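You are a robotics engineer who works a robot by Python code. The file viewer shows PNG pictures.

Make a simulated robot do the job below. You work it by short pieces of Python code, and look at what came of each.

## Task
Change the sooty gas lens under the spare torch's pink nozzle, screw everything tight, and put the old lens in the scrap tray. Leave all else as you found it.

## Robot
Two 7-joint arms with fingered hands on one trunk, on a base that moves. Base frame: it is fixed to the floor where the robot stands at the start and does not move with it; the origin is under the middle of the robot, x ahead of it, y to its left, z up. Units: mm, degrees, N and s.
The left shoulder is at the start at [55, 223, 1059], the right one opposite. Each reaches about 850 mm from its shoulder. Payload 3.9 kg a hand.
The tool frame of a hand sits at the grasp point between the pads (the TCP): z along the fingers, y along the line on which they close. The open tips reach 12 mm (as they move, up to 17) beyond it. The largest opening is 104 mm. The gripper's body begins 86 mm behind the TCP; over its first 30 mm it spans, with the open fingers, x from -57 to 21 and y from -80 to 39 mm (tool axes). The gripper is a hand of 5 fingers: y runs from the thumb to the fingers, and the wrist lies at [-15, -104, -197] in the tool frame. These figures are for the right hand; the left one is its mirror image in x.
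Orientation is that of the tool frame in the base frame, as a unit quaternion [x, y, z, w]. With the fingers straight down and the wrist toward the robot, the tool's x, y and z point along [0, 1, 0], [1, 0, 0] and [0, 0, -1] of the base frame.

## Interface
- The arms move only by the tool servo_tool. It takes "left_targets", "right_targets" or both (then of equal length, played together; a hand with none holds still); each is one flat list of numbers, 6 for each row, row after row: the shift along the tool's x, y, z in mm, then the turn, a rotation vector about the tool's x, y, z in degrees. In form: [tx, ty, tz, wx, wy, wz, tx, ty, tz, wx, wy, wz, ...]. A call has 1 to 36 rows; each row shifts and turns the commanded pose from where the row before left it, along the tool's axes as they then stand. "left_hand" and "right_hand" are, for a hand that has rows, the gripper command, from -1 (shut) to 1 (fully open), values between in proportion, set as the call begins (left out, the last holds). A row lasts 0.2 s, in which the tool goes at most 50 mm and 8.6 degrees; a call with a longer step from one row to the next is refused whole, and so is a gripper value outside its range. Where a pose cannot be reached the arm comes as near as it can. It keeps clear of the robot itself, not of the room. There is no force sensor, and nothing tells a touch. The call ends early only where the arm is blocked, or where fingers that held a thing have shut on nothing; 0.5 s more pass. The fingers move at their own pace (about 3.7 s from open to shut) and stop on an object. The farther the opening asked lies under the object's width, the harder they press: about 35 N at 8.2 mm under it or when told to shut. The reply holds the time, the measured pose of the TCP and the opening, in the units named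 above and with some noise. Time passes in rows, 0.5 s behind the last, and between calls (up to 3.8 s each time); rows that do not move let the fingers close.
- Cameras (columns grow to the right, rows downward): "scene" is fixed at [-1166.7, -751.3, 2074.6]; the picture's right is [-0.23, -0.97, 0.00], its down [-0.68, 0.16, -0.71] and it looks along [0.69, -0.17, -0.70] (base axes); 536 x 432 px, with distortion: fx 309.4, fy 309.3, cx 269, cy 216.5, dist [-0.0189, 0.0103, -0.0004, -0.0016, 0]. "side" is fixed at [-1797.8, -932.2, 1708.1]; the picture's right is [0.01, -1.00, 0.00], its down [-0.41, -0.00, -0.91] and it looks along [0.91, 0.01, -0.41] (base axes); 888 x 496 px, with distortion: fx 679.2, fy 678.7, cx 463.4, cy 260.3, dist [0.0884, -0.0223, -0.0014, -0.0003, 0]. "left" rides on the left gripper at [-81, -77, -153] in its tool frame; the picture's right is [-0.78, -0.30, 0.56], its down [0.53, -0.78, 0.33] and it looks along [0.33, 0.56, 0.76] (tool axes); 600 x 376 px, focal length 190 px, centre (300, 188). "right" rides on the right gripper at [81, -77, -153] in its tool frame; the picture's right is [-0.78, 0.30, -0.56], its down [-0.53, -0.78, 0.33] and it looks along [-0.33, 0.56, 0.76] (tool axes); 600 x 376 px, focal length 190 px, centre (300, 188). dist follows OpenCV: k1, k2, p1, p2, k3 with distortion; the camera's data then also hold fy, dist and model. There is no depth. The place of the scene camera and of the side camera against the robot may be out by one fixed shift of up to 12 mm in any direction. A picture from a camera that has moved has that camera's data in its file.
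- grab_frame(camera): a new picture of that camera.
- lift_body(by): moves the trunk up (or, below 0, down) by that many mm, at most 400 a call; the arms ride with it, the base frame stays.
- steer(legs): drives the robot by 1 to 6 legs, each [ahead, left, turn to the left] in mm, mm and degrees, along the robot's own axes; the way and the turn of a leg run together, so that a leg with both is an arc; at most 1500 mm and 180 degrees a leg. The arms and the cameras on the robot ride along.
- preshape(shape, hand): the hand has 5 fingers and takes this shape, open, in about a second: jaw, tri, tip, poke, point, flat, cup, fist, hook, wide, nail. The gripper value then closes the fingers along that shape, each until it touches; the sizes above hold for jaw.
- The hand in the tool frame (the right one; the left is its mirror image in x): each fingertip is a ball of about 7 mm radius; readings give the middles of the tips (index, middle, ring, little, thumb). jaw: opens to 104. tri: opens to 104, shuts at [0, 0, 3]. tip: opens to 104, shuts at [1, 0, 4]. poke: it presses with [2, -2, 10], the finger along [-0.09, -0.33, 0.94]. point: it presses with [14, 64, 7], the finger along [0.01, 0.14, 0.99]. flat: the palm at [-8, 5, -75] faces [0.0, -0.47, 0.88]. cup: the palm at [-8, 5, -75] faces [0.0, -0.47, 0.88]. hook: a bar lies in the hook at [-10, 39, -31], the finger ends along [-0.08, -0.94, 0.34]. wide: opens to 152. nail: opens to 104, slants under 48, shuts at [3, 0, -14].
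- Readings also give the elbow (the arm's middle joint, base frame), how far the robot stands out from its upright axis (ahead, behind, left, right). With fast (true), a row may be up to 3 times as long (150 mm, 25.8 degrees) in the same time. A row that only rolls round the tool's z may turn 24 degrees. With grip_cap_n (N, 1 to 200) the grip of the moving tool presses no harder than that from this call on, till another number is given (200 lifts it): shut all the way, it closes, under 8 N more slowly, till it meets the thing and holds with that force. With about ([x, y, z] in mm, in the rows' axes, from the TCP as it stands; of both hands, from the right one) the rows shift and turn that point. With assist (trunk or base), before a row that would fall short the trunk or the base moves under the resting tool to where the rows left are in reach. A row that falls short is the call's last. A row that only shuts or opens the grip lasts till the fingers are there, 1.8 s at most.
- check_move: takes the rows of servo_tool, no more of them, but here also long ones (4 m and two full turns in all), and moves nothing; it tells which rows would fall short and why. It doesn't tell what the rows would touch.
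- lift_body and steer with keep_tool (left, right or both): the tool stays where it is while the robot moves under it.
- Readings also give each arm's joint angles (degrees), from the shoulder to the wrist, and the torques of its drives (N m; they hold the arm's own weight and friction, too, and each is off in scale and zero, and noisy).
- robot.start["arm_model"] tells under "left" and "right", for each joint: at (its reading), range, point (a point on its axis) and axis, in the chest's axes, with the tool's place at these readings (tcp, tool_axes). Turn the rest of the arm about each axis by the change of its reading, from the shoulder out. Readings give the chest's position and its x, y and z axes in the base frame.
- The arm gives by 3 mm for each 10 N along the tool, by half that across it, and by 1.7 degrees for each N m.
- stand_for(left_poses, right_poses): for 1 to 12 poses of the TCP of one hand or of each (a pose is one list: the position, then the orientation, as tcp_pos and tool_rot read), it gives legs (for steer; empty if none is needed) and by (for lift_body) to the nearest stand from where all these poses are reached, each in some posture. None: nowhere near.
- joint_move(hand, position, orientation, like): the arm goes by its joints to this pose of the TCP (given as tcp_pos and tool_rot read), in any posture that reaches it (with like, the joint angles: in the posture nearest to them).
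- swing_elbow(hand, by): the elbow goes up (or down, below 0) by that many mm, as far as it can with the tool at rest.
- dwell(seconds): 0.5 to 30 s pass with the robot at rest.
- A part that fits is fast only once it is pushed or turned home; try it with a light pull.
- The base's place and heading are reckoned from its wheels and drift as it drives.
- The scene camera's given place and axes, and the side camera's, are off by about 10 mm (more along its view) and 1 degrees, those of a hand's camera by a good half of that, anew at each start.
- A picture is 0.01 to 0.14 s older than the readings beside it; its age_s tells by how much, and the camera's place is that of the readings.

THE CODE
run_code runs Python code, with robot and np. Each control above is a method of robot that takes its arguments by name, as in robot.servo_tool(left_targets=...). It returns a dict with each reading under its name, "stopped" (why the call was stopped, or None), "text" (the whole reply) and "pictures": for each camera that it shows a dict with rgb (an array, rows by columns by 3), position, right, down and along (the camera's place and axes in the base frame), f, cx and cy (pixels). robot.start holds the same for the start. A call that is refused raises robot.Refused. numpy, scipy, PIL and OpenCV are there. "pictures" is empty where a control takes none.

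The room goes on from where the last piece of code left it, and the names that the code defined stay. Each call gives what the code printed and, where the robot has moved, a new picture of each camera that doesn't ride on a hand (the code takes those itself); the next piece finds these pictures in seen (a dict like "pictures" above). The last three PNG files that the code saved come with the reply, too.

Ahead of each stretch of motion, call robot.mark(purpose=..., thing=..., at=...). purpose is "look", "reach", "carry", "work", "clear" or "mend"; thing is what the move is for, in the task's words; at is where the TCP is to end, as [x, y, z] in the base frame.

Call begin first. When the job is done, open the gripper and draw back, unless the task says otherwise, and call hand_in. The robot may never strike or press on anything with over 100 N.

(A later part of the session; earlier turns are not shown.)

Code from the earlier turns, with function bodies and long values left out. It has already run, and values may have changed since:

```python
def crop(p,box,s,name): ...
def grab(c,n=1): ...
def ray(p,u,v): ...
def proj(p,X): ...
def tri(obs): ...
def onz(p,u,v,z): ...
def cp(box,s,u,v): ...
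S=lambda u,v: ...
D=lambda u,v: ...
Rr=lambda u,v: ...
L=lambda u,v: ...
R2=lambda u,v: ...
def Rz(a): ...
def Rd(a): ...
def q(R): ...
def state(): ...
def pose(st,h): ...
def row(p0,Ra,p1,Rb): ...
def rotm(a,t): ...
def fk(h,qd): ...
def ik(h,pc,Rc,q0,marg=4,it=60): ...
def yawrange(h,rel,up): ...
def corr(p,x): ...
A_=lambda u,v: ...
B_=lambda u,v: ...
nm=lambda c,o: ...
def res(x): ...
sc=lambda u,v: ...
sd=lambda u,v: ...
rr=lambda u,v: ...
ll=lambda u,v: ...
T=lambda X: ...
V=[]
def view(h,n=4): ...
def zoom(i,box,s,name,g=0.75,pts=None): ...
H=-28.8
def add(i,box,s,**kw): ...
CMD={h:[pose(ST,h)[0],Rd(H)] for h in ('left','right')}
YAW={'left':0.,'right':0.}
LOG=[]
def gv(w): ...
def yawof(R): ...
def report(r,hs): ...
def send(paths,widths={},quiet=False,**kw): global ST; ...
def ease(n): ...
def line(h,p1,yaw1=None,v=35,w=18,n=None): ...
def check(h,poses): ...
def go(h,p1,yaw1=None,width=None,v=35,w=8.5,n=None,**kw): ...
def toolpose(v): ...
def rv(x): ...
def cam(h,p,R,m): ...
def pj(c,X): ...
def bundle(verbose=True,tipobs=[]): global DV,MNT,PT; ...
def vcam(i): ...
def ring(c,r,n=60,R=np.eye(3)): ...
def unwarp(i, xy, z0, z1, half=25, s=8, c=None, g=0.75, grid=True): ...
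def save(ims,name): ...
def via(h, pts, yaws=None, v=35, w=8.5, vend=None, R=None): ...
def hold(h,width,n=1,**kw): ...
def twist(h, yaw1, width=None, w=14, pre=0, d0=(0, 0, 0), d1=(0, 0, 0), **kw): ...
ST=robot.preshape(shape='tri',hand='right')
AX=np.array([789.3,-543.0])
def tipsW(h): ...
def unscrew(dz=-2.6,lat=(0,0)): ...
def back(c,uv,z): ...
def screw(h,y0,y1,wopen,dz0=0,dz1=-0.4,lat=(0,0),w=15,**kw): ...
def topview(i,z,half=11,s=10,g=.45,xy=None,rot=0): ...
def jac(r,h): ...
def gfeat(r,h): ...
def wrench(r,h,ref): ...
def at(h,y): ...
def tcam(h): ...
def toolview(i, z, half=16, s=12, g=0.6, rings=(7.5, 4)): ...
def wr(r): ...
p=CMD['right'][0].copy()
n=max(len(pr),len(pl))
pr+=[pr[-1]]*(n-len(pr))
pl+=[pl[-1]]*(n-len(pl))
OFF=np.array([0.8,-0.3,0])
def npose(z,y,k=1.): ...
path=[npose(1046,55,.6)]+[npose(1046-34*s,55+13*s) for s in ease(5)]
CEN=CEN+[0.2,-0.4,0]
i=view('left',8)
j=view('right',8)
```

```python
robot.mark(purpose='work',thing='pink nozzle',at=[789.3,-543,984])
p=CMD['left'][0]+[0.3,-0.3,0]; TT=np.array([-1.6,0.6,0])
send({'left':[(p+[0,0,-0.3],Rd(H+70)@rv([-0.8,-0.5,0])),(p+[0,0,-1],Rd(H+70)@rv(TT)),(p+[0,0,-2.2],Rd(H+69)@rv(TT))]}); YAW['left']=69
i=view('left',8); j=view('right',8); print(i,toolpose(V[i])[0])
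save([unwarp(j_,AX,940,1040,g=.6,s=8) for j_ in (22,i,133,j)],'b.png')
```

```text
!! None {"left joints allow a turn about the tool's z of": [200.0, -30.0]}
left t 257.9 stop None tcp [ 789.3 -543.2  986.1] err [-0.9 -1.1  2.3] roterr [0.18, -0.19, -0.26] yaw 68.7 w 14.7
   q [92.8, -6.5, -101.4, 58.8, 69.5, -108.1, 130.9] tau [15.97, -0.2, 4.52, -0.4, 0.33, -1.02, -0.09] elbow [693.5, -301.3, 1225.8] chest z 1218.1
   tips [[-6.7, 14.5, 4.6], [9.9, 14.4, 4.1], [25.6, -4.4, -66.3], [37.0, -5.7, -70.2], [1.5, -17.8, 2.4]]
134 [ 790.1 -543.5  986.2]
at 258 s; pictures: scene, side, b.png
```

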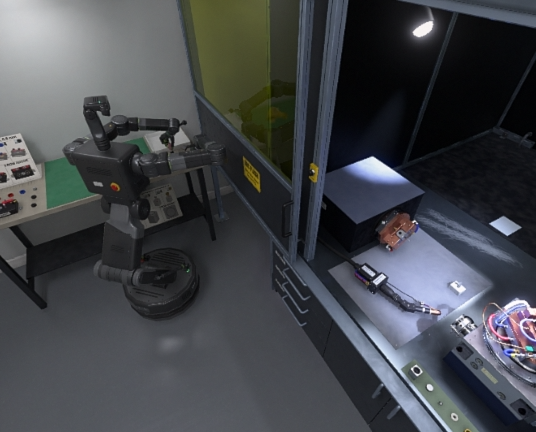

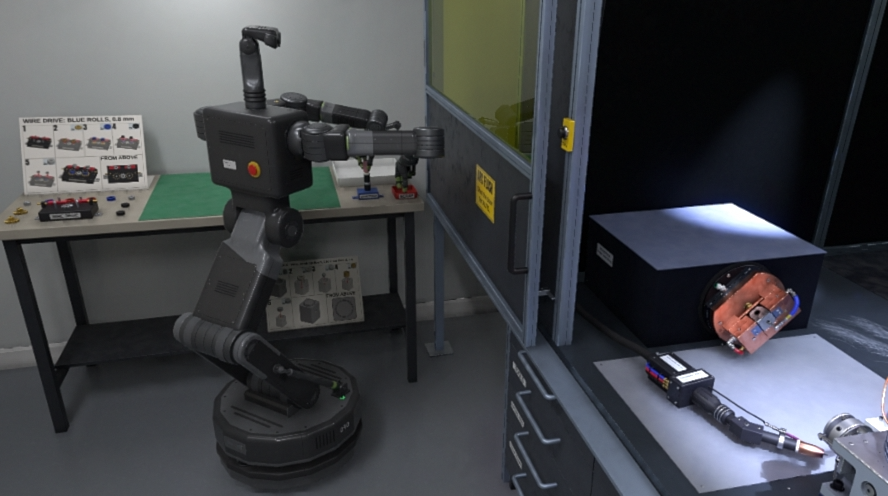

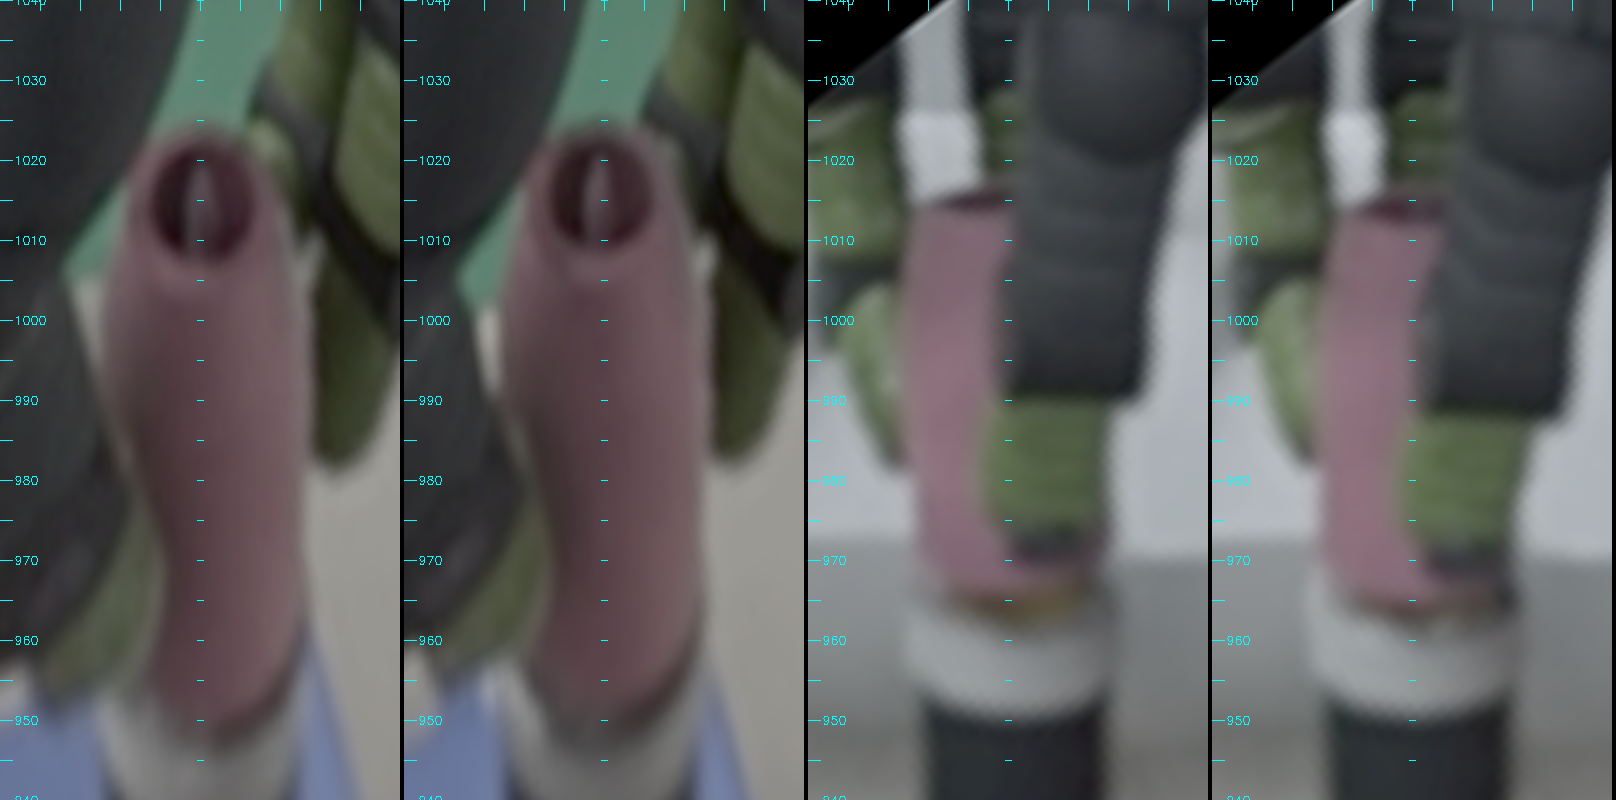

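```python
p=CMD['left'][0].copy()
send({'left':[(p+np.array([0.4,-0.6,0])*s,Rd(H+69-189*s)@rv(TT*(1-s))) for s in ease(25)]},grip_cap_n=20); YAW['left']=-120
i=view('left',8); j=view('right',8); print(i,toolpose(V[i])[0],CMD['left'][0])
save([unwarp(j_,AX,940,1040,g=.6,s=8,half=20) for j_ in (7,21,24,i,j)],'b.png')
```

```text
!! None {"left joints allow a turn about the tool's z of": [10.0, -220.0]}
left t 263.1 stop None tcp [ 788.9 -544.1  985.2] err [-1.7 -1.4  1.4] roterr [-0.4, 0.22, -0.12] yaw -120.1 w 14.6
   q [83.7, 6.5, -80.6, 41.3, 116.4, -87.7, -86.8] tau [18.1, 0.34, 3.82, -0.04, -0.13, -0.72, 0.22] elbow [730.0, -238.4, 1185.8] chest z 1220.6
   tips [[-9.2, 13.9, 3.6], [8.2, 13.4, 4.5], [25.6, -4.4, -66.3], [37.0, -5.7, -70.2], [0.3, -18.2, 2.9]]
136 [ 788.9 -543.5  984.6] [ 790.6 -542.7  983.8]
at 263 s; pictures: scene, side, b.png
```

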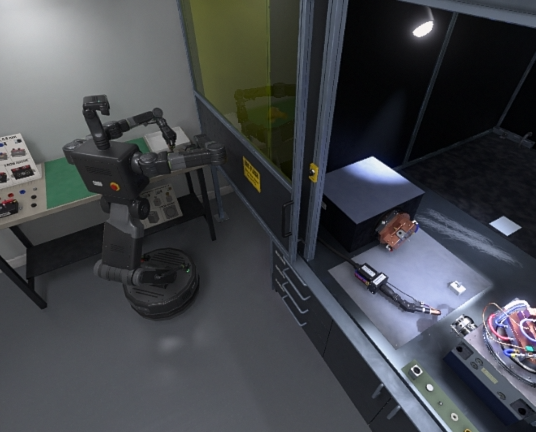

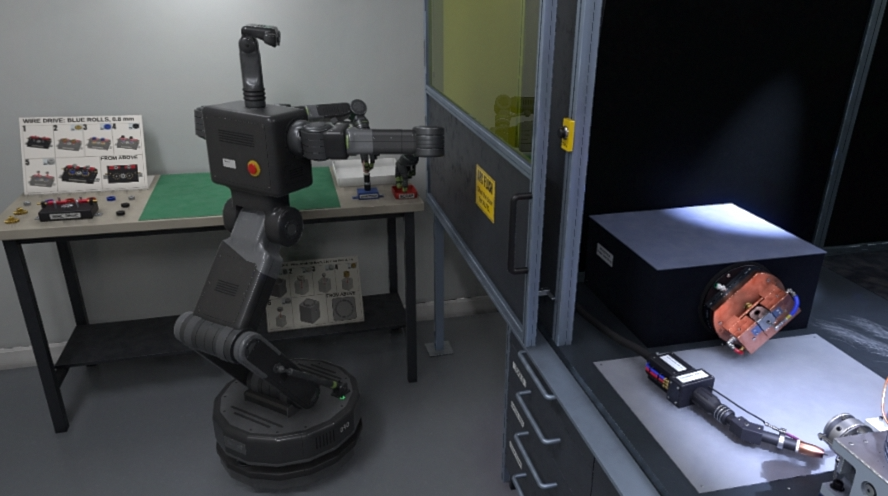

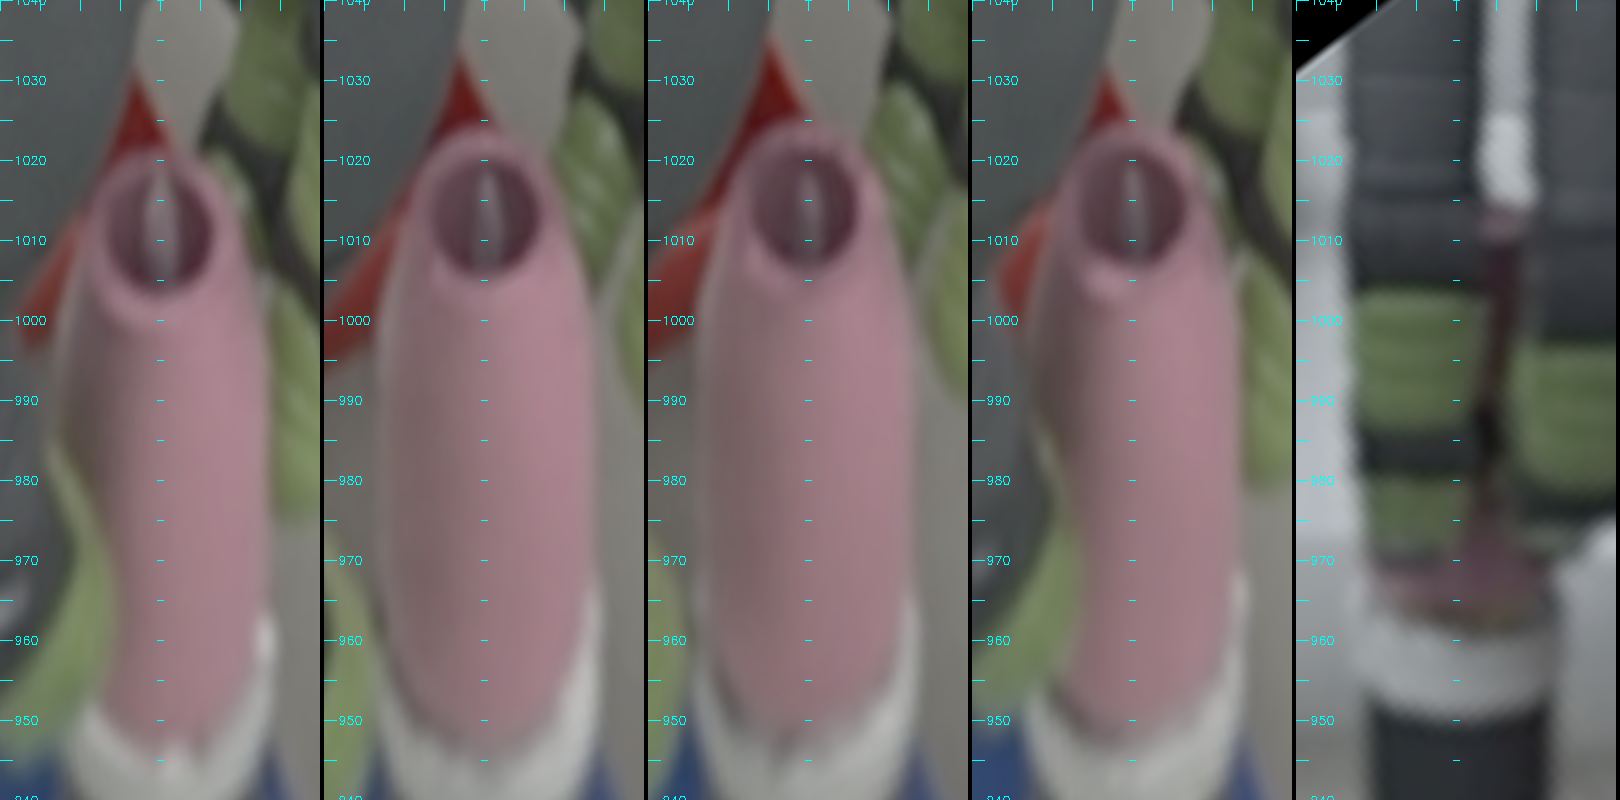

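```python
n1=screw('left',70,-120,36,dz0=0,dz1=-0.6,lat=(-0.4,0))
n2=screw('left',70,-120,36,dz0=0,dz1=-0.6)
save([unwarp(j_,AX,940,1040,g=.6,s=8,half=20) for j_ in (7,136,n1[2],n2[2])],'a.png')
save([unwarp(j_,AX,940,1040,g=.6,s=8,half=20) for j_ in (135,n1[1],n2[1],n2[3])],'b.png')
```

```text
!! None {"left joints allow a turn about the tool's z of": [200.0, -30.0]}
!! None {"left joints allow a turn about the tool's z of": [10.0, -220.0]}
left t 271.6 stop None tcp [ 789.2 -544.4  983.2] err [-1.  -1.7  0. ] roterr [-0.29, 0.42, -0.28] yaw -120.3 w 16.2
   q [83.5, 6.7, -79.6, 41.8, 115.4, -87.9, -86.4] tau [18.62, -1.92, 5.44, 1.49, 0.89, -0.85, 0.29] elbow [732.5, -236.4, 1184.4] chest z 1219.5
   tips [[-8.8, 14.4, 3.9], [9.0, 13.7, 4.0], [25.4, -4.6, -65.3], [37.0, -6.5, -70.4], [0.1, -17.0, 2.2]]
138 [ 789.9 -542.1  984.7] 140 [ 789.1 -543.9  983.6]
!! None {"left joints allow a turn about the tool's z of": [200.0, -30.0]}
!! None {"left joints allow a turn about the tool's z of": [10.0, -220.0]}
left t 280.0 stop None tcp [ 789.1 -542.8  982.1] err [-1.1 -0.1 -0.5] roterr [0.07, 0.36, -0.12] yaw -120.1 w 16.5
   q [84.2, 6.8, -81.3, 41.9, 116.9, -87.5, -86.1] tau [20.18, -0.84, 5.86, 1.02, 0.78, -0.61, 0.26] elbow [734.6, -236.5, 1185.8] chest z 1217.4
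   tips [[-7.7, 15.6, 3.7], [8.9, 14.5, 4.4], [25.7, -5.4, -65.5], [37.0, -4.7, -71.6], [0.6, -17.3, 2.4]]
142 [ 790.  -541.8  982.6] 144 [ 789.3 -543.1  982.2]
at 280 s; pictures: scene, side, a.png, b.png
```

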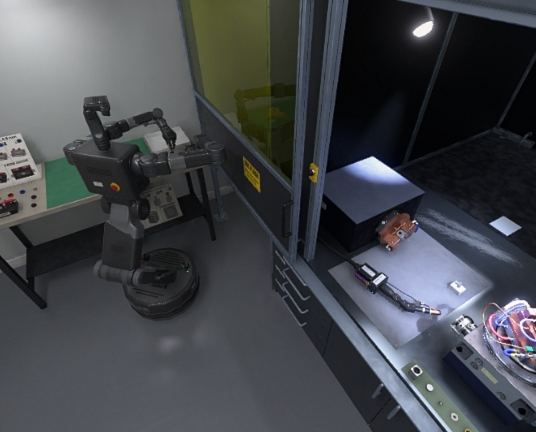

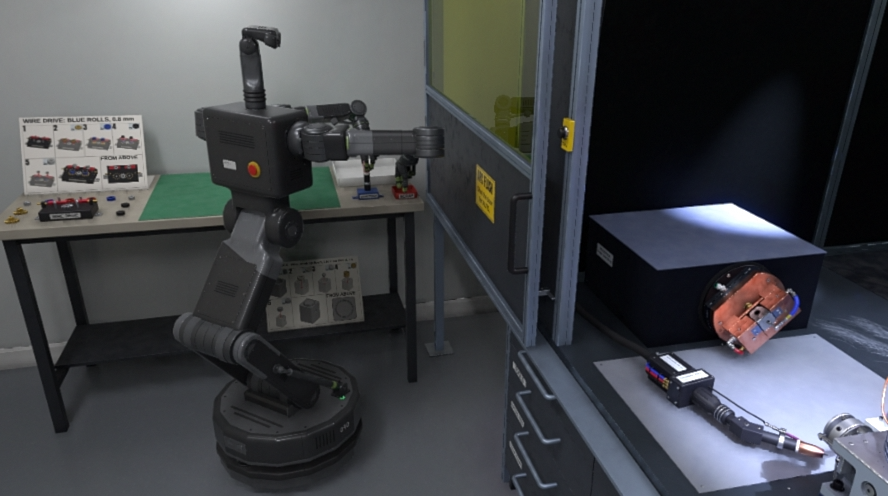

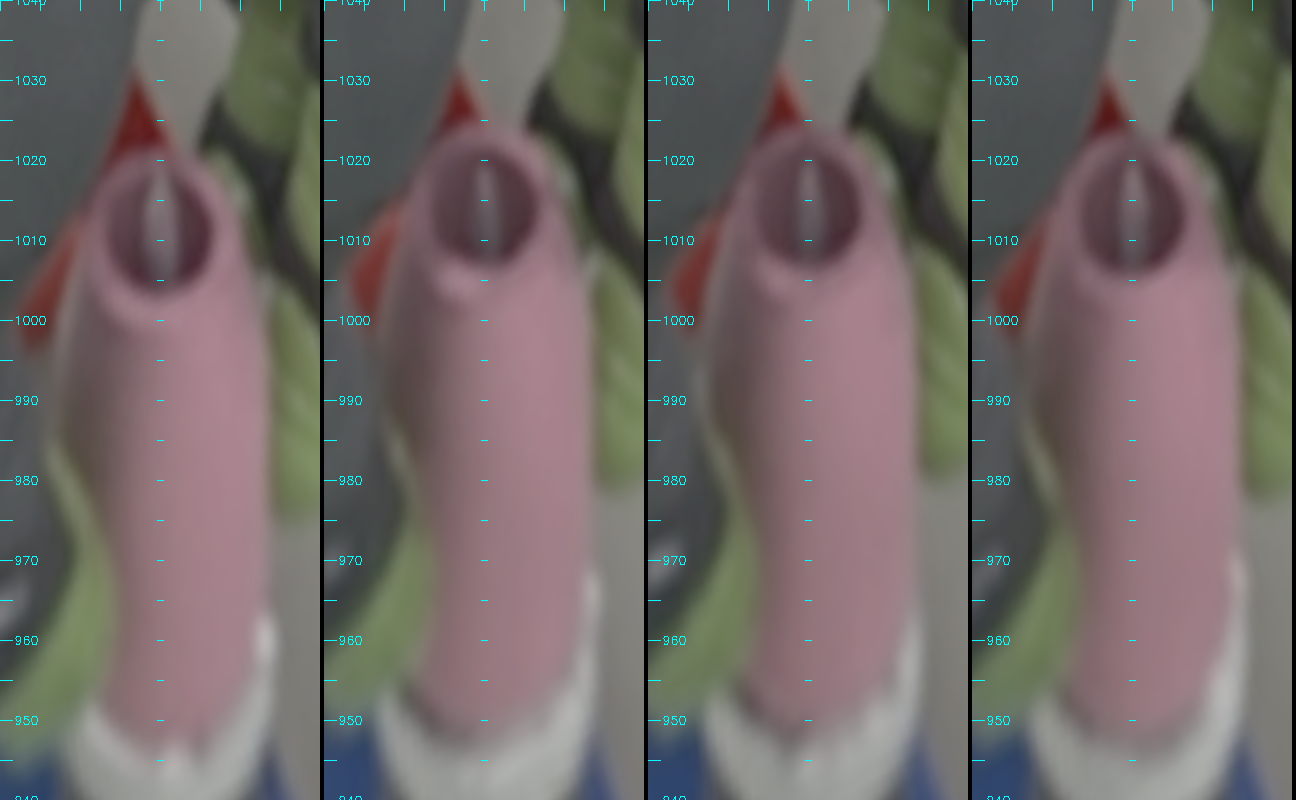

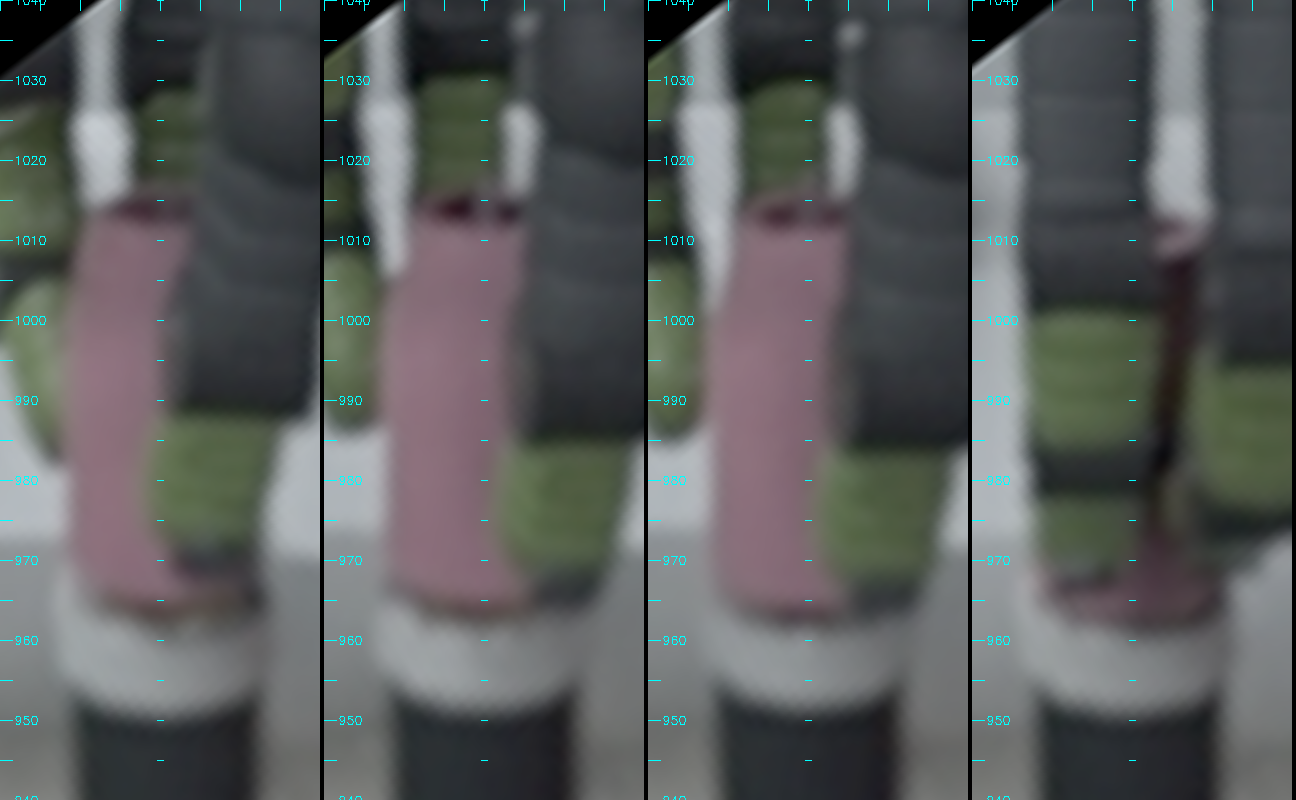

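```python
n3=screw('left',70,-120,36,dz0=0,dz1=-0.5)
n4=screw('left',70,-120,36,dz0=0,dz1=-0.5) if abs(ST['left_fingertips'][4][0])<3 else n3
save([unwarp(j_,AX,940,1040,g=.6,s=8,half=20) for j_ in (7,n2[2],n3[2],n4[2])],'a.png')
save([unwarp(j_,AX,940,1040,g=.6,s=8,half=20) for j_ in (n2[1],n3[1],n4[1],n4[3])],'b.png')
```

```text
!! None {"left joints allow a turn about the tool's z of": [200.0, -30.0]}
!! None {"left joints allow a turn about the tool's z of": [10.0, -220.0]}
left t 288.8 stop None tcp [ 788.9 -543.9  981.5] err [-1.3 -1.2 -0.6] roterr [-0.29, 0.42, -0.12] yaw -120.1 w 15.1
   q [84.3, 6.8, -82.2, 41.8, 117.9, -87.0, -86.7] tau [20.51, 0.13, 5.54, 0.54, 0.68, -0.71, 0.34] elbow [730.6, -234.1, 1181.8] chest z 1218.7
   tips [[-9.8, 13.6, 3.6], [8.9, 14.1, 4.4], [24.6, -5.1, -65.8], [36.8, -5.4, -71.4], [0.8, -18.1, 3.4]]
146 [ 789.3 -541.1  983. ] 148 [ 788.9 -543.3  981.8]
!! None {"left joints allow a turn about the tool's z of": [200.0, -30.0]}
!! None {"left joints allow a turn about the tool's z of": [10.0, -220.0]}
left t 297.5 stop None tcp [ 788.3 -543.3  981.4] err [-1.9 -0.6 -0.2] roterr [-0.4, 0.23, -0.18] yaw -120.2 w 17.4
   q [83.7, 6.7, -80.4, 41.9, 116.2, -87.4, -86.4] tau [20.2, -1.26, 6.02, 1.67, 1.02, -0.75, 0.32] elbow [732.6, -236.0, 1180.3] chest z 1219.9
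   tips [[-9.6, 15.4, 3.2], [9.2, 14.3, 4.0], [25.0, -3.2, -65.9], [37.0, -5.7, -71.2], [-1.2, -17.2, 1.7]]
150 [ 789.7 -541.8  983.5] 152 [ 788.8 -543.2  981.7]
at 298 s; pictures: scene, side, a.png, b.png
```

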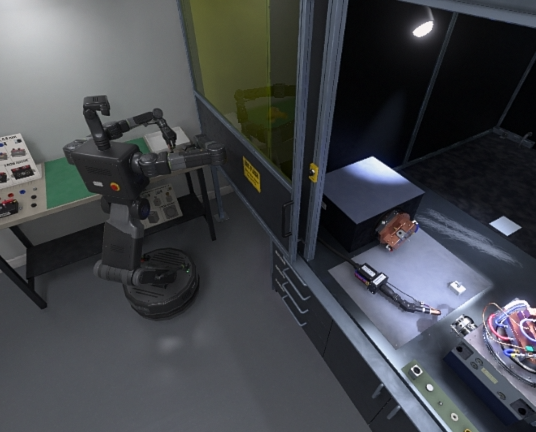

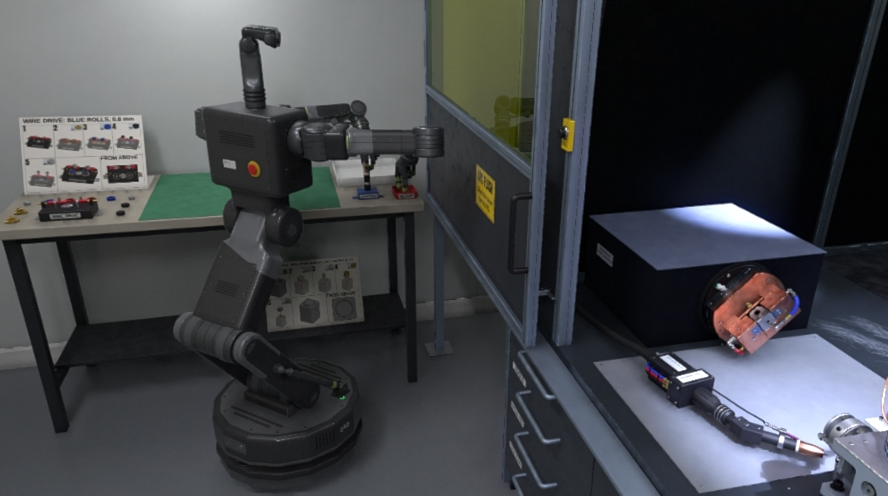

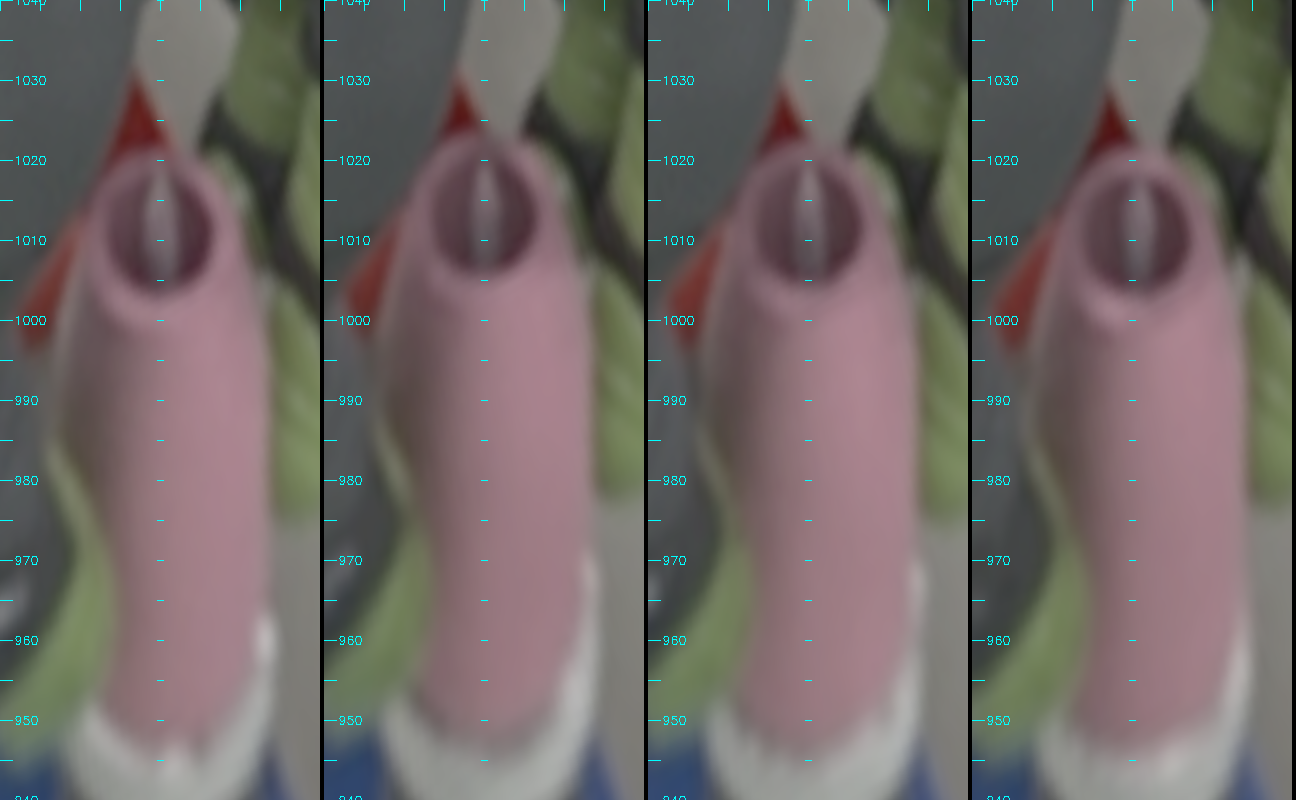

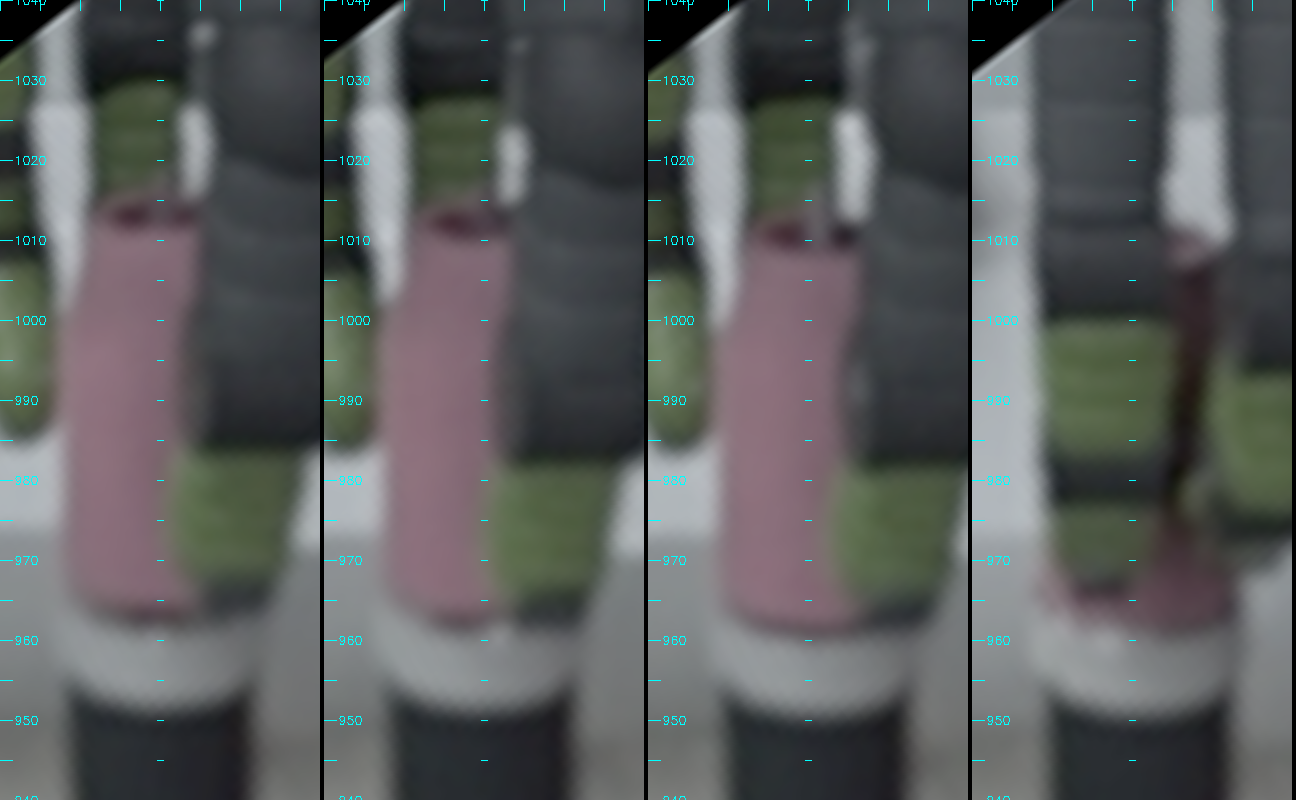

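```python
twist('left',70,width=36,w=20,pre=1,d0=(0,-0.3,0.4),quiet=True)
ids=[];first=True
for y in (-20,-45,-65,-85,-105,-120):
    twist('left',y,width=0 if first else None,w=13 if first else 8,pre=1 if first else 0,grip_cap_n=25); first=False
    ids.append(view('left',6))
    p,R=pose(ST,'left'); d=R.T@(np.r_[AX,p[2]]-p); print('   axis in tool',d)
    if abs(ST['left_fingertips'][4][0])>2.5 or abs(d[0])>2 or ST['stopped']: break
save([toolview(i_,4,half=32,s=4.3,rings=(12.5,)) for i_ in ids],'a.png')
```

```text
!! None {"left joints allow a turn about the tool's z of": [200.0, -30.0]}
!! None {"left joints allow a turn about the tool's z of": [110.0, -120.0]}
left t 304.8 stop None tcp [ 788.4 -542.3  981.9] err [-1.8  0.7 -0.1] roterr [0.04, -0.11, -0.34] yaw -20.3 w 13.8
   q [93.3, 22.2, -99.9, 93.4, 59.0, -59.7, 62.1] tau [15.84, -1.1, 7.59, 0.87, -0.01, 0.07, 0.1] elbow [762.7, -155.5, 1228.7] chest z 1218.0
   tips [[-9.6, 13.6, 5.9], [11.4, 12.7, 2.6], [24.6, -3.2, -65.3], [36.6, -5.2, -71.1], [0.9, -16.4, 1.7]]
   axis in tool [0.2 1.1 0. ]
!! None {"left joints allow a turn about the tool's z of": [90.0, -150.0]}
left t 306.2 stop None tcp [ 790.8 -543.   981.9] err [ 0.6  0.  -0.1] roterr [-0.23, -0.03, -0.22] yaw -45.2 w 12.9
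   q [92.7, 25.4, -98.8, 88.6, 77.2, -46.9, 24.4] tau [16.36, -1.53, 8.11, 0.73, 0.59, 0.79, 0.23] elbow [761.2, -133.2, 1223.4] chest z 1216.0
   tips [[-8.5, 14.3, 5.3], [7.8, 12.5, 4.7], [24.6, -3.2, -65.3], [36.6, -5.2, -71.1], [-0.9, -18.5, 3.1]]
   axis in tool [-1.4 -0.4 -0. ]
!! None {"left joints allow a turn about the tool's z of": [70.0, -170.0]}
left t 307.5 stop None tcp [ 789.8 -542.8  982.1] err [-0.4  0.2  0.1] roterr [-0.22, 0.35, 0.13] yaw -64.9 w 13.0
   q [88.6, 24.9, -93.5, 80.7, 96.2, -48.5, -11.9] tau [17.29, -1.05, 7.8, 0.63, 0.56, 0.01, 0.17] elbow [765.6, -137.6, 1204.0] chest z 1218.7
   tips [[-8.5, 14.3, 5.3], [7.7, 14.0, 3.6], [24.6, -3.2, -65.3], [36.6, -5.2, -71.1], [1.7, -17.7, 2.2]]
   axis in tool [-0.5  0.2  0. ]
!! None {"left joints allow a turn about the tool's z of": [50.0, -190.0]}
left t 308.7 stop None tcp [ 790.3 -543.3  982.3] err [ 0.1 -0.3  0.3] roterr [-0.58, 0.01, 0.26] yaw -84.7 w 13.5
   q [84.5, 21.1, -86.1, 70.0, 108.1, -59.9, -42.9] tau [17.02, -1.72, 7.42, 1.24, 0.89, -0.4, 0.25] elbow [761.6, -160.3, 1186.6] chest z 1218.7
   tips [[-8.5, 14.3, 5.3], [7.7, 14.0, 3.6], [24.6, -3.2, -65.3], [36.6, -5.2, -71.1], [0.5, -18.1, 2.5]]
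   axis in tool [-1.   0.1 -0. ]
!! None {"left joints allow a turn about the tool's z of": [30.0, -210.0]}
left t 309.9 stop None tcp [ 791.3 -546.1  982.3] err [ 1.1 -3.1  0.3] roterr [-0.47, 0.06, 0.37] yaw -104.6 w 13.5
   q [83.7, 13.9, -82.8, 55.2, 115.5, -74.6, -68.6] tau [17.68, -1.34, 5.91, 2.36, 1.38, -1.44, 0.31] elbow [746.4, -199.0, 1180.8] chest z 1217.3
   tips [[-7.5, 14.5, 4.5], [7.1, 11.7, 3.3], [24.6, -3.2, -65.3], [36.6, -5.2, -71.1], [-2.9, -17.7, 2.1]]
   axis in tool [-3.6 -0.9 -0. ]
at 310 s; pictures: scene, side, a.png
```

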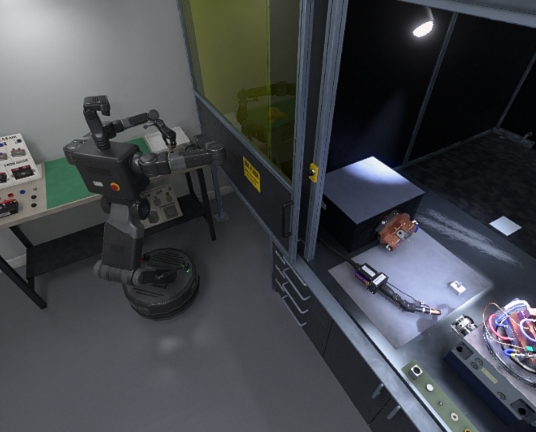

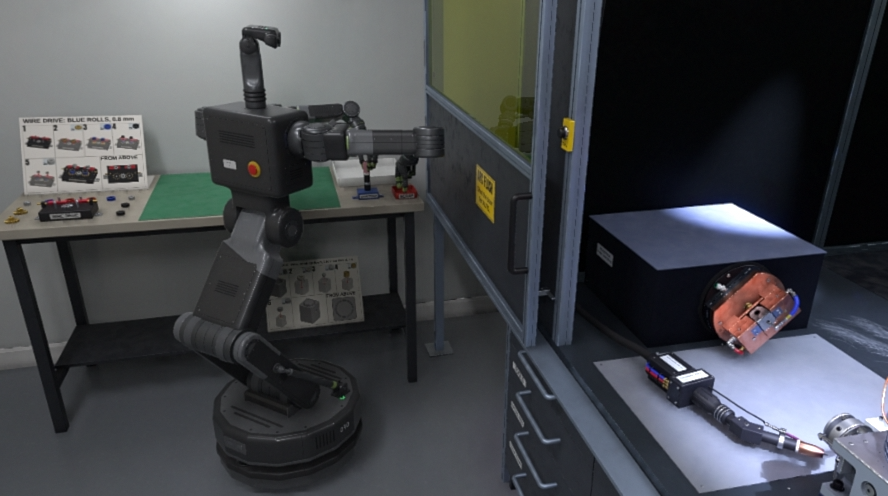

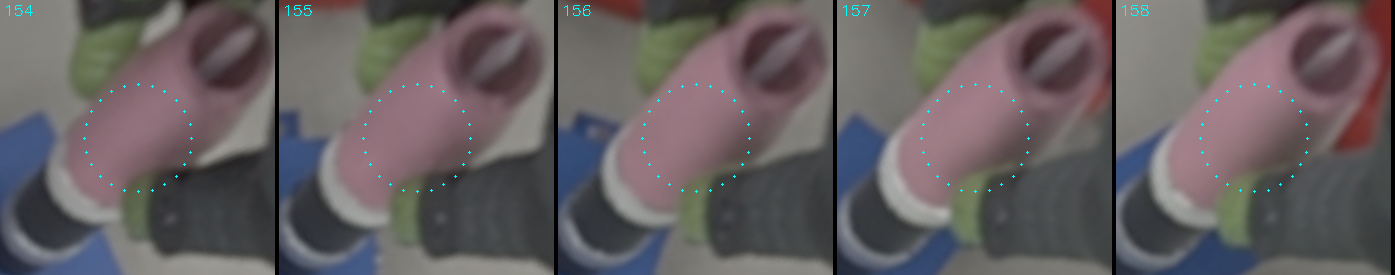

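```python
twist('left',-118,w=6); L1=ST; i=view('left',6)
p,R=pose(ST,'left'); print('axis in tool',R.T@(np.r_[AX,p[2]]-p))
rs=[l[1] for l in LOG if abs(yawof(pose(l[1],'left')[1])+120)<3 and np.linalg.norm(pose(l[1],'left')[0]-[*AX,984])<12]
ref=np.mean([r['left_joint torques'] for r in rs if r['left_gripper_width']>30],0)
for r in rs:
    x,s_=wrench(r,'left',ref); print(r['time_s'],r['left_gripper_width'],x[:3],'Tz %.3f'%x[5])
save([zoom(i_,(270,195,345,265),7,None) for i_ in (157,158,i)],'a.png')
```

```text
!! None {"left joints allow a turn about the tool's z of": [10.0, -220.0]}
left t 311.1 stop None tcp [ 790.9 -546.5  982.5] err [ 0.7 -3.5  0.5] roterr [-0.46, 0.12, 0.59] yaw -117.4 w 13.5
   q [83.9, 7.9, -81.3, 44.1, 116.7, -85.0, -83.5] tau [17.68, -0.06, 4.84, 2.29, 0.87, -1.91, 0.35] elbow [737.3, -232.6, 1181.3] chest z 1217.6
   tips [[-7.5, 14.5, 4.5], [10.1, 11.3, 2.2], [24.6, -3.2, -65.3], [36.6, -5.2, -71.1], [-2.9, -17.7, 2.1]]
axis in tool [-3.8 -0.6 -0. ]
17.4 40.2 [-0.   0.5  0.3] Tz 0.030
19.6 18.7 [ 0.1 -0.1  0.4] Tz -0.050
28.0 36.4 [ 0.2  0.1 -0.5] Tz -0.051
36.7 34.5 [ 0.3 -0.1 -0. ] Tz -0.006
45.1 36.9 [-0.2 -0.1 -0.3] Tz -0.042
54.0 36.3 [-0.5 -0.3  0. ] Tz 0.064
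62.4 37.2 [ 0.3 -0.1  0.3] Tz 0.004
263.1 14.6 [-3.4 -3.   2.6] Tz 0.007
271.6 16.2 [-4.1  0.7 -0.2] Tz 0.045
280.0 16.5 [-2.9 -0.9 -2.3] Tz 0.022
288.8 15.1 [-3.5 -2.  -2.8] Tz -0.064
297.5 17.4 [-3.7  0.1 -2.7] Tz 0.008
311.1 13.5 [-8.6 -0.5 -0.6] Tz 0.164
at 311 s; pictures: scene, side, a.png
```

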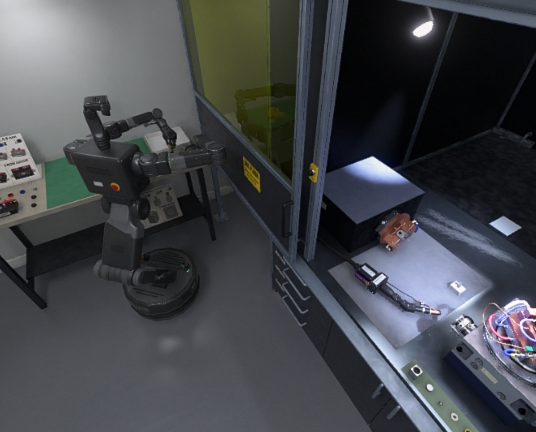

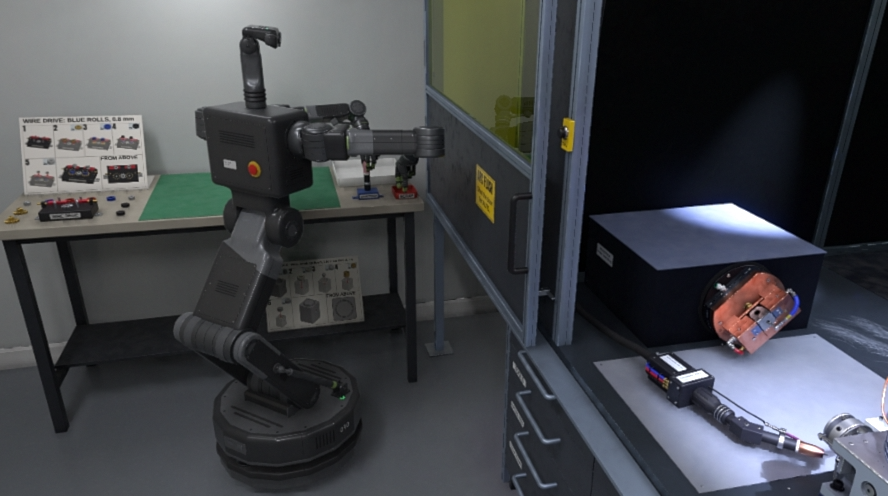

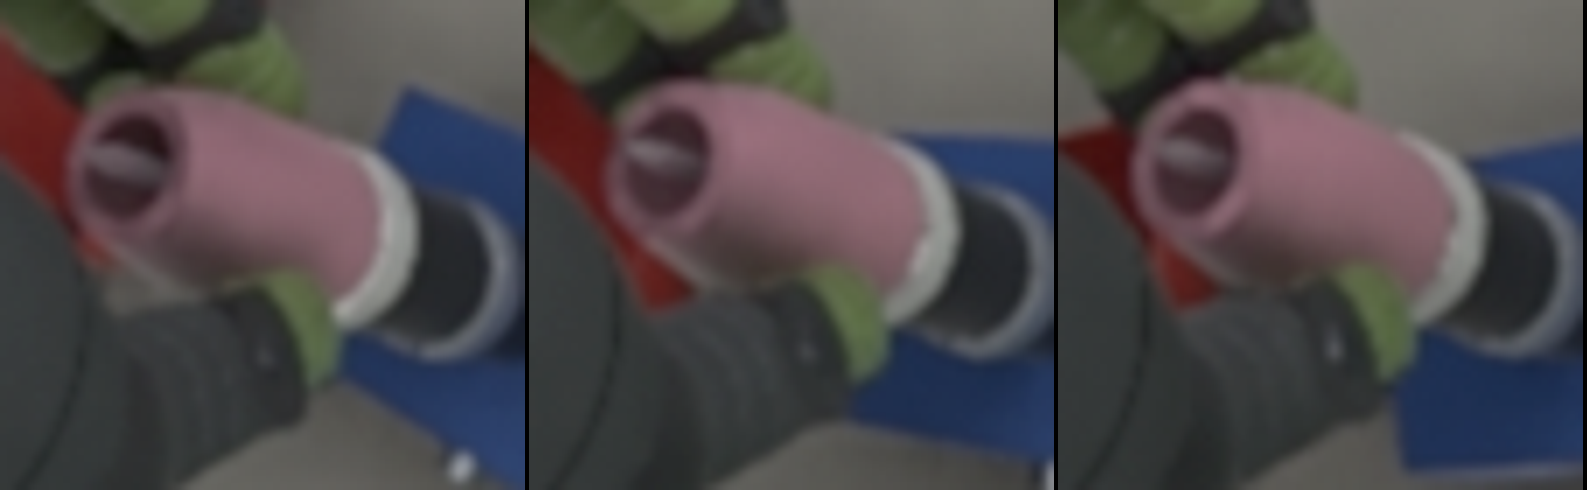

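```python
twist('left',-70,width=36,w=16,pre=1); FREEL=ST
ids=[view('left',6)];first=True;RS=[]
for y in (-88,-104,-118):
    twist('left',y,width=0 if first else None,w=6,pre=1 if first else 0,grip_cap_n=33); first=False
    ids.append(view('left',6)); RS.append(ST)
    p,R=pose(ST,'left'); d=R.T@(np.r_[AX,p[2]]-p); print('   axis in tool',d)
    if abs(ST['left_fingertips'][4][0])>5.5 or abs(d[0])>5.5 or ST['stopped']: break
f0=np.array(FREEL['left_joint torques'])
for r in RS:
    y=yawof(pose(r,'left')[1]); x,s_=wrench(r,'left',f0+(ref-f0)*(-70-y)/50); print(round(y),x[:3],'Tz %.3f'%x[5])
save([zoom(i_,(270,195,345,265),5.5,None) for i_ in ids],'a.png')
```

```text
!! None {"left joints allow a turn about the tool's z of": [60.0, -170.0]}
left t 313.7 stop None tcp [ 788.8 -543.2  981.8] err [-1.4 -0.2 -0.2] roterr [0.12, 0.11, 0.08] yaw -69.9 w 36.6
   q [87.7, 24.1, -91.9, 78.1, 100.2, -50.9, -20.5] tau [18.11, -0.41, 7.79, 0.5, 0.16, 0.64, 0.24] elbow [763.2, -143.0, 1201.3] chest z 1218.6
   tips [[-9.5, 25.0, 3.6], [8.7, 25.3, 3.8], [24.7, -7.1, -55.4], [36.9, -8.2, -62.7], [-0.9, -26.0, 3.7]]
!! None {"left joints allow a turn about the tool's z of": [50.0, -190.0]}
left t 316.2 stop None tcp [ 793.2 -542.8  981.1] err [ 3.   0.2 -0.9] roterr [-0.25, -0.06, 0.45] yaw -87.6 w 13.3
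   q [84.3, 20.2, -85.5, 67.7, 109.5, -62.1, -47.0] tau [18.4, -3.09, 7.87, 3.09, 1.69, -0.5, 0.35] elbow [757.6, -162.9, 1182.5] chest z 1218.3
   tips [[-10.8, 16.4, 4.9], [10.0, 13.2, 3.0], [25.1, -4.6, -65.7], [36.0, -5.5, -69.5], [-2.5, -15.7, 2.3]]
   axis in tool [-3.4  1.9 -0. ]
!! None {"left joints allow a turn about the tool's z of": [30.0, -210.0]}
left t 317.4 stop None tcp [ 791.9 -544.5  981.9] err [ 1.7 -1.5 -0.1] roterr [-0.45, -0.19, 0.96] yaw -103.0 w 13.3
   q [83.9, 14.8, -83.6, 56.6, 115.2, -72.9, -66.8] tau [18.3, -3.61, 7.14, 3.02, 1.94, -1.11, 0.16] elbow [750.4, -191.2, 1185.5] chest z 1218.2
   tips [[-10.8, 16.4, 4.9], [11.2, 10.9, 3.1], [25.1, -4.6, -65.7], [37.0, -5.5, -69.4], [-3.0, -14.6, 1.7]]
   axis in tool [-2.9  0.6 -0. ]
!! None {"left joints allow a turn about the tool's z of": [10.0, -220.0]}
left t 318.6 stop None tcp [ 788.1 -549.9  980.7] err [-2.1 -6.9 -1.3] roterr [-0.09, 0.31, 0.34] yaw -117.7 w 9.0
   q [84.0, 7.5, -81.8, 43.4, 117.3, -85.2, -83.8] tau [19.8, 3.45, 4.42, 0.51, 0.07, -2.95, 0.36] elbow [728.7, -234.4, 1181.3] chest z 1218.5
   tips [[-9.1, 11.1, 4.6], [12.8, 6.0, 0.7], [25.1, -4.6, -65.7], [37.0, -5.5, -69.4], [14.8, -1.9, -3.7]]
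   axis in tool [-5.1 -4.8 -0. ]
-88 [-6.8  0.4 -3.3] Tz 0.192
-103 [-6.9  2.2 -3.3] Tz 0.428
-118 [-12.1  -7.1  -4.4] Tz 0.265
at 319 s; pictures: scene, side, a.png
```

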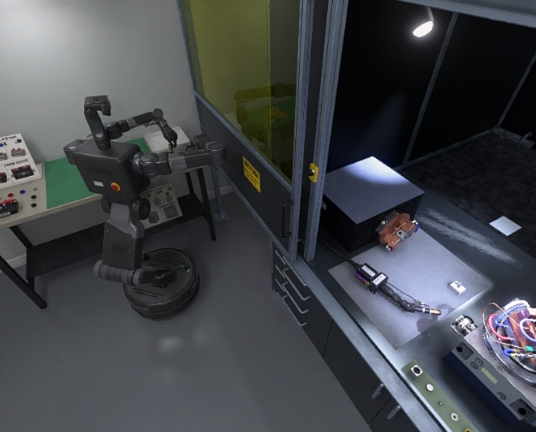

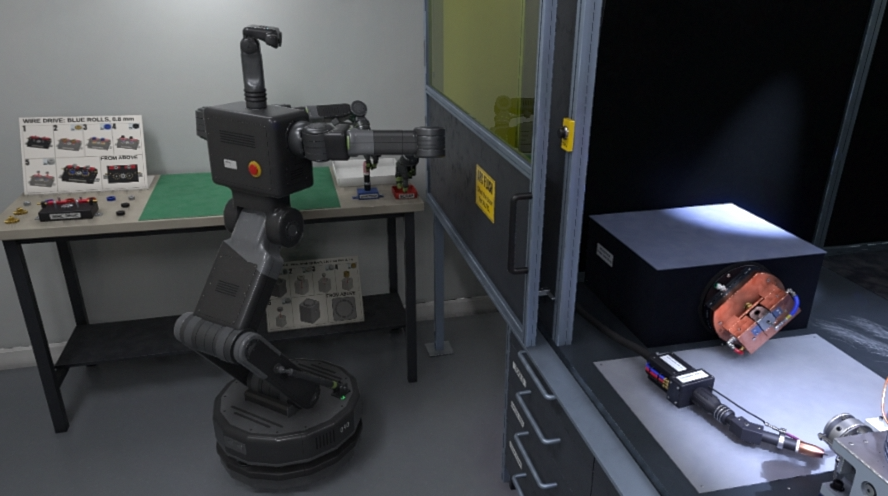

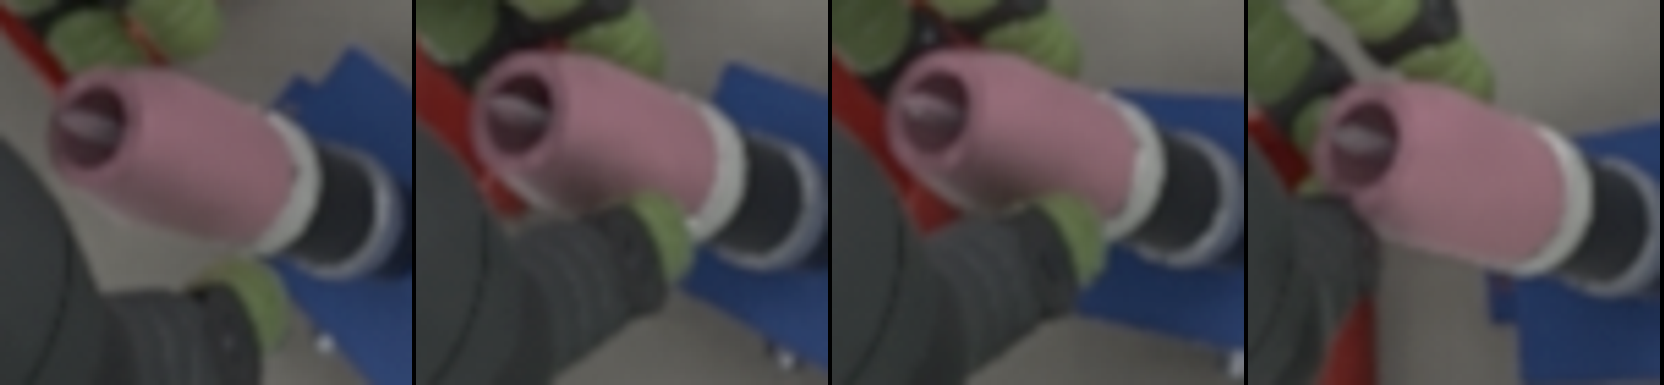

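```python
robot.mark(purpose='clear',thing='pink nozzle',at=[789.3,-543,983])
p,R=CMD['left']; p=p.copy()
path=[(p+6*R[:,0]-2*R[:,1],Rd(H-119)),(p+8*R[:,0]-3*R[:,1],Rd(H-120)),(p+8*R[:,0]-3.5*R[:,1],Rd(H-120)),(p+8*R[:,0]-3.5*R[:,1]+[0,0,.1],Rd(H-120)),(p+7*R[:,0]-3*R[:,1],Rd(H-119)),(p+5*R[:,0]-2*R[:,1],Rd(H-114)),(p+2.5*R[:,0]-1*R[:,1],Rd(H-107)),(p+[-0.3,0,1],Rd(H-100))]
send({'left':path},{'left':42}); YAW['left']=-100; FREEL=ST
i=view('left',8); j=view('right',8)
save([unwarp(j_,AX,940,1040,g=.6,s=8,half=20) for j_ in (5,160,i,j)],'a.png')
```

```text
!! None {"left joints allow a turn about the tool's z of": [30.0, -200.0]}
left t 320.8 stop None tcp [ 788.7 -542.5  983.8] err [-1.2  0.5  0.8] roterr [0.11, -0.04, -0.1] yaw -100.1 w 42.3
   q [84.1, 15.9, -83.8, 59.3, 114.6, -71.2, -62.4] tau [19.13, -1.11, 6.96, 1.12, 0.68, 0.3, 0.12] elbow [752.4, -186.9, 1183.3] chest z 1217.4
   tips [[-8.3, 27.9, 3.8], [9.1, 28.8, 3.5], [25.5, -7.1, -54.7], [36.0, -8.4, -61.9], [-0.1, -29.5, 3.2]]
at 321 s; pictures: scene, side, a.png
```

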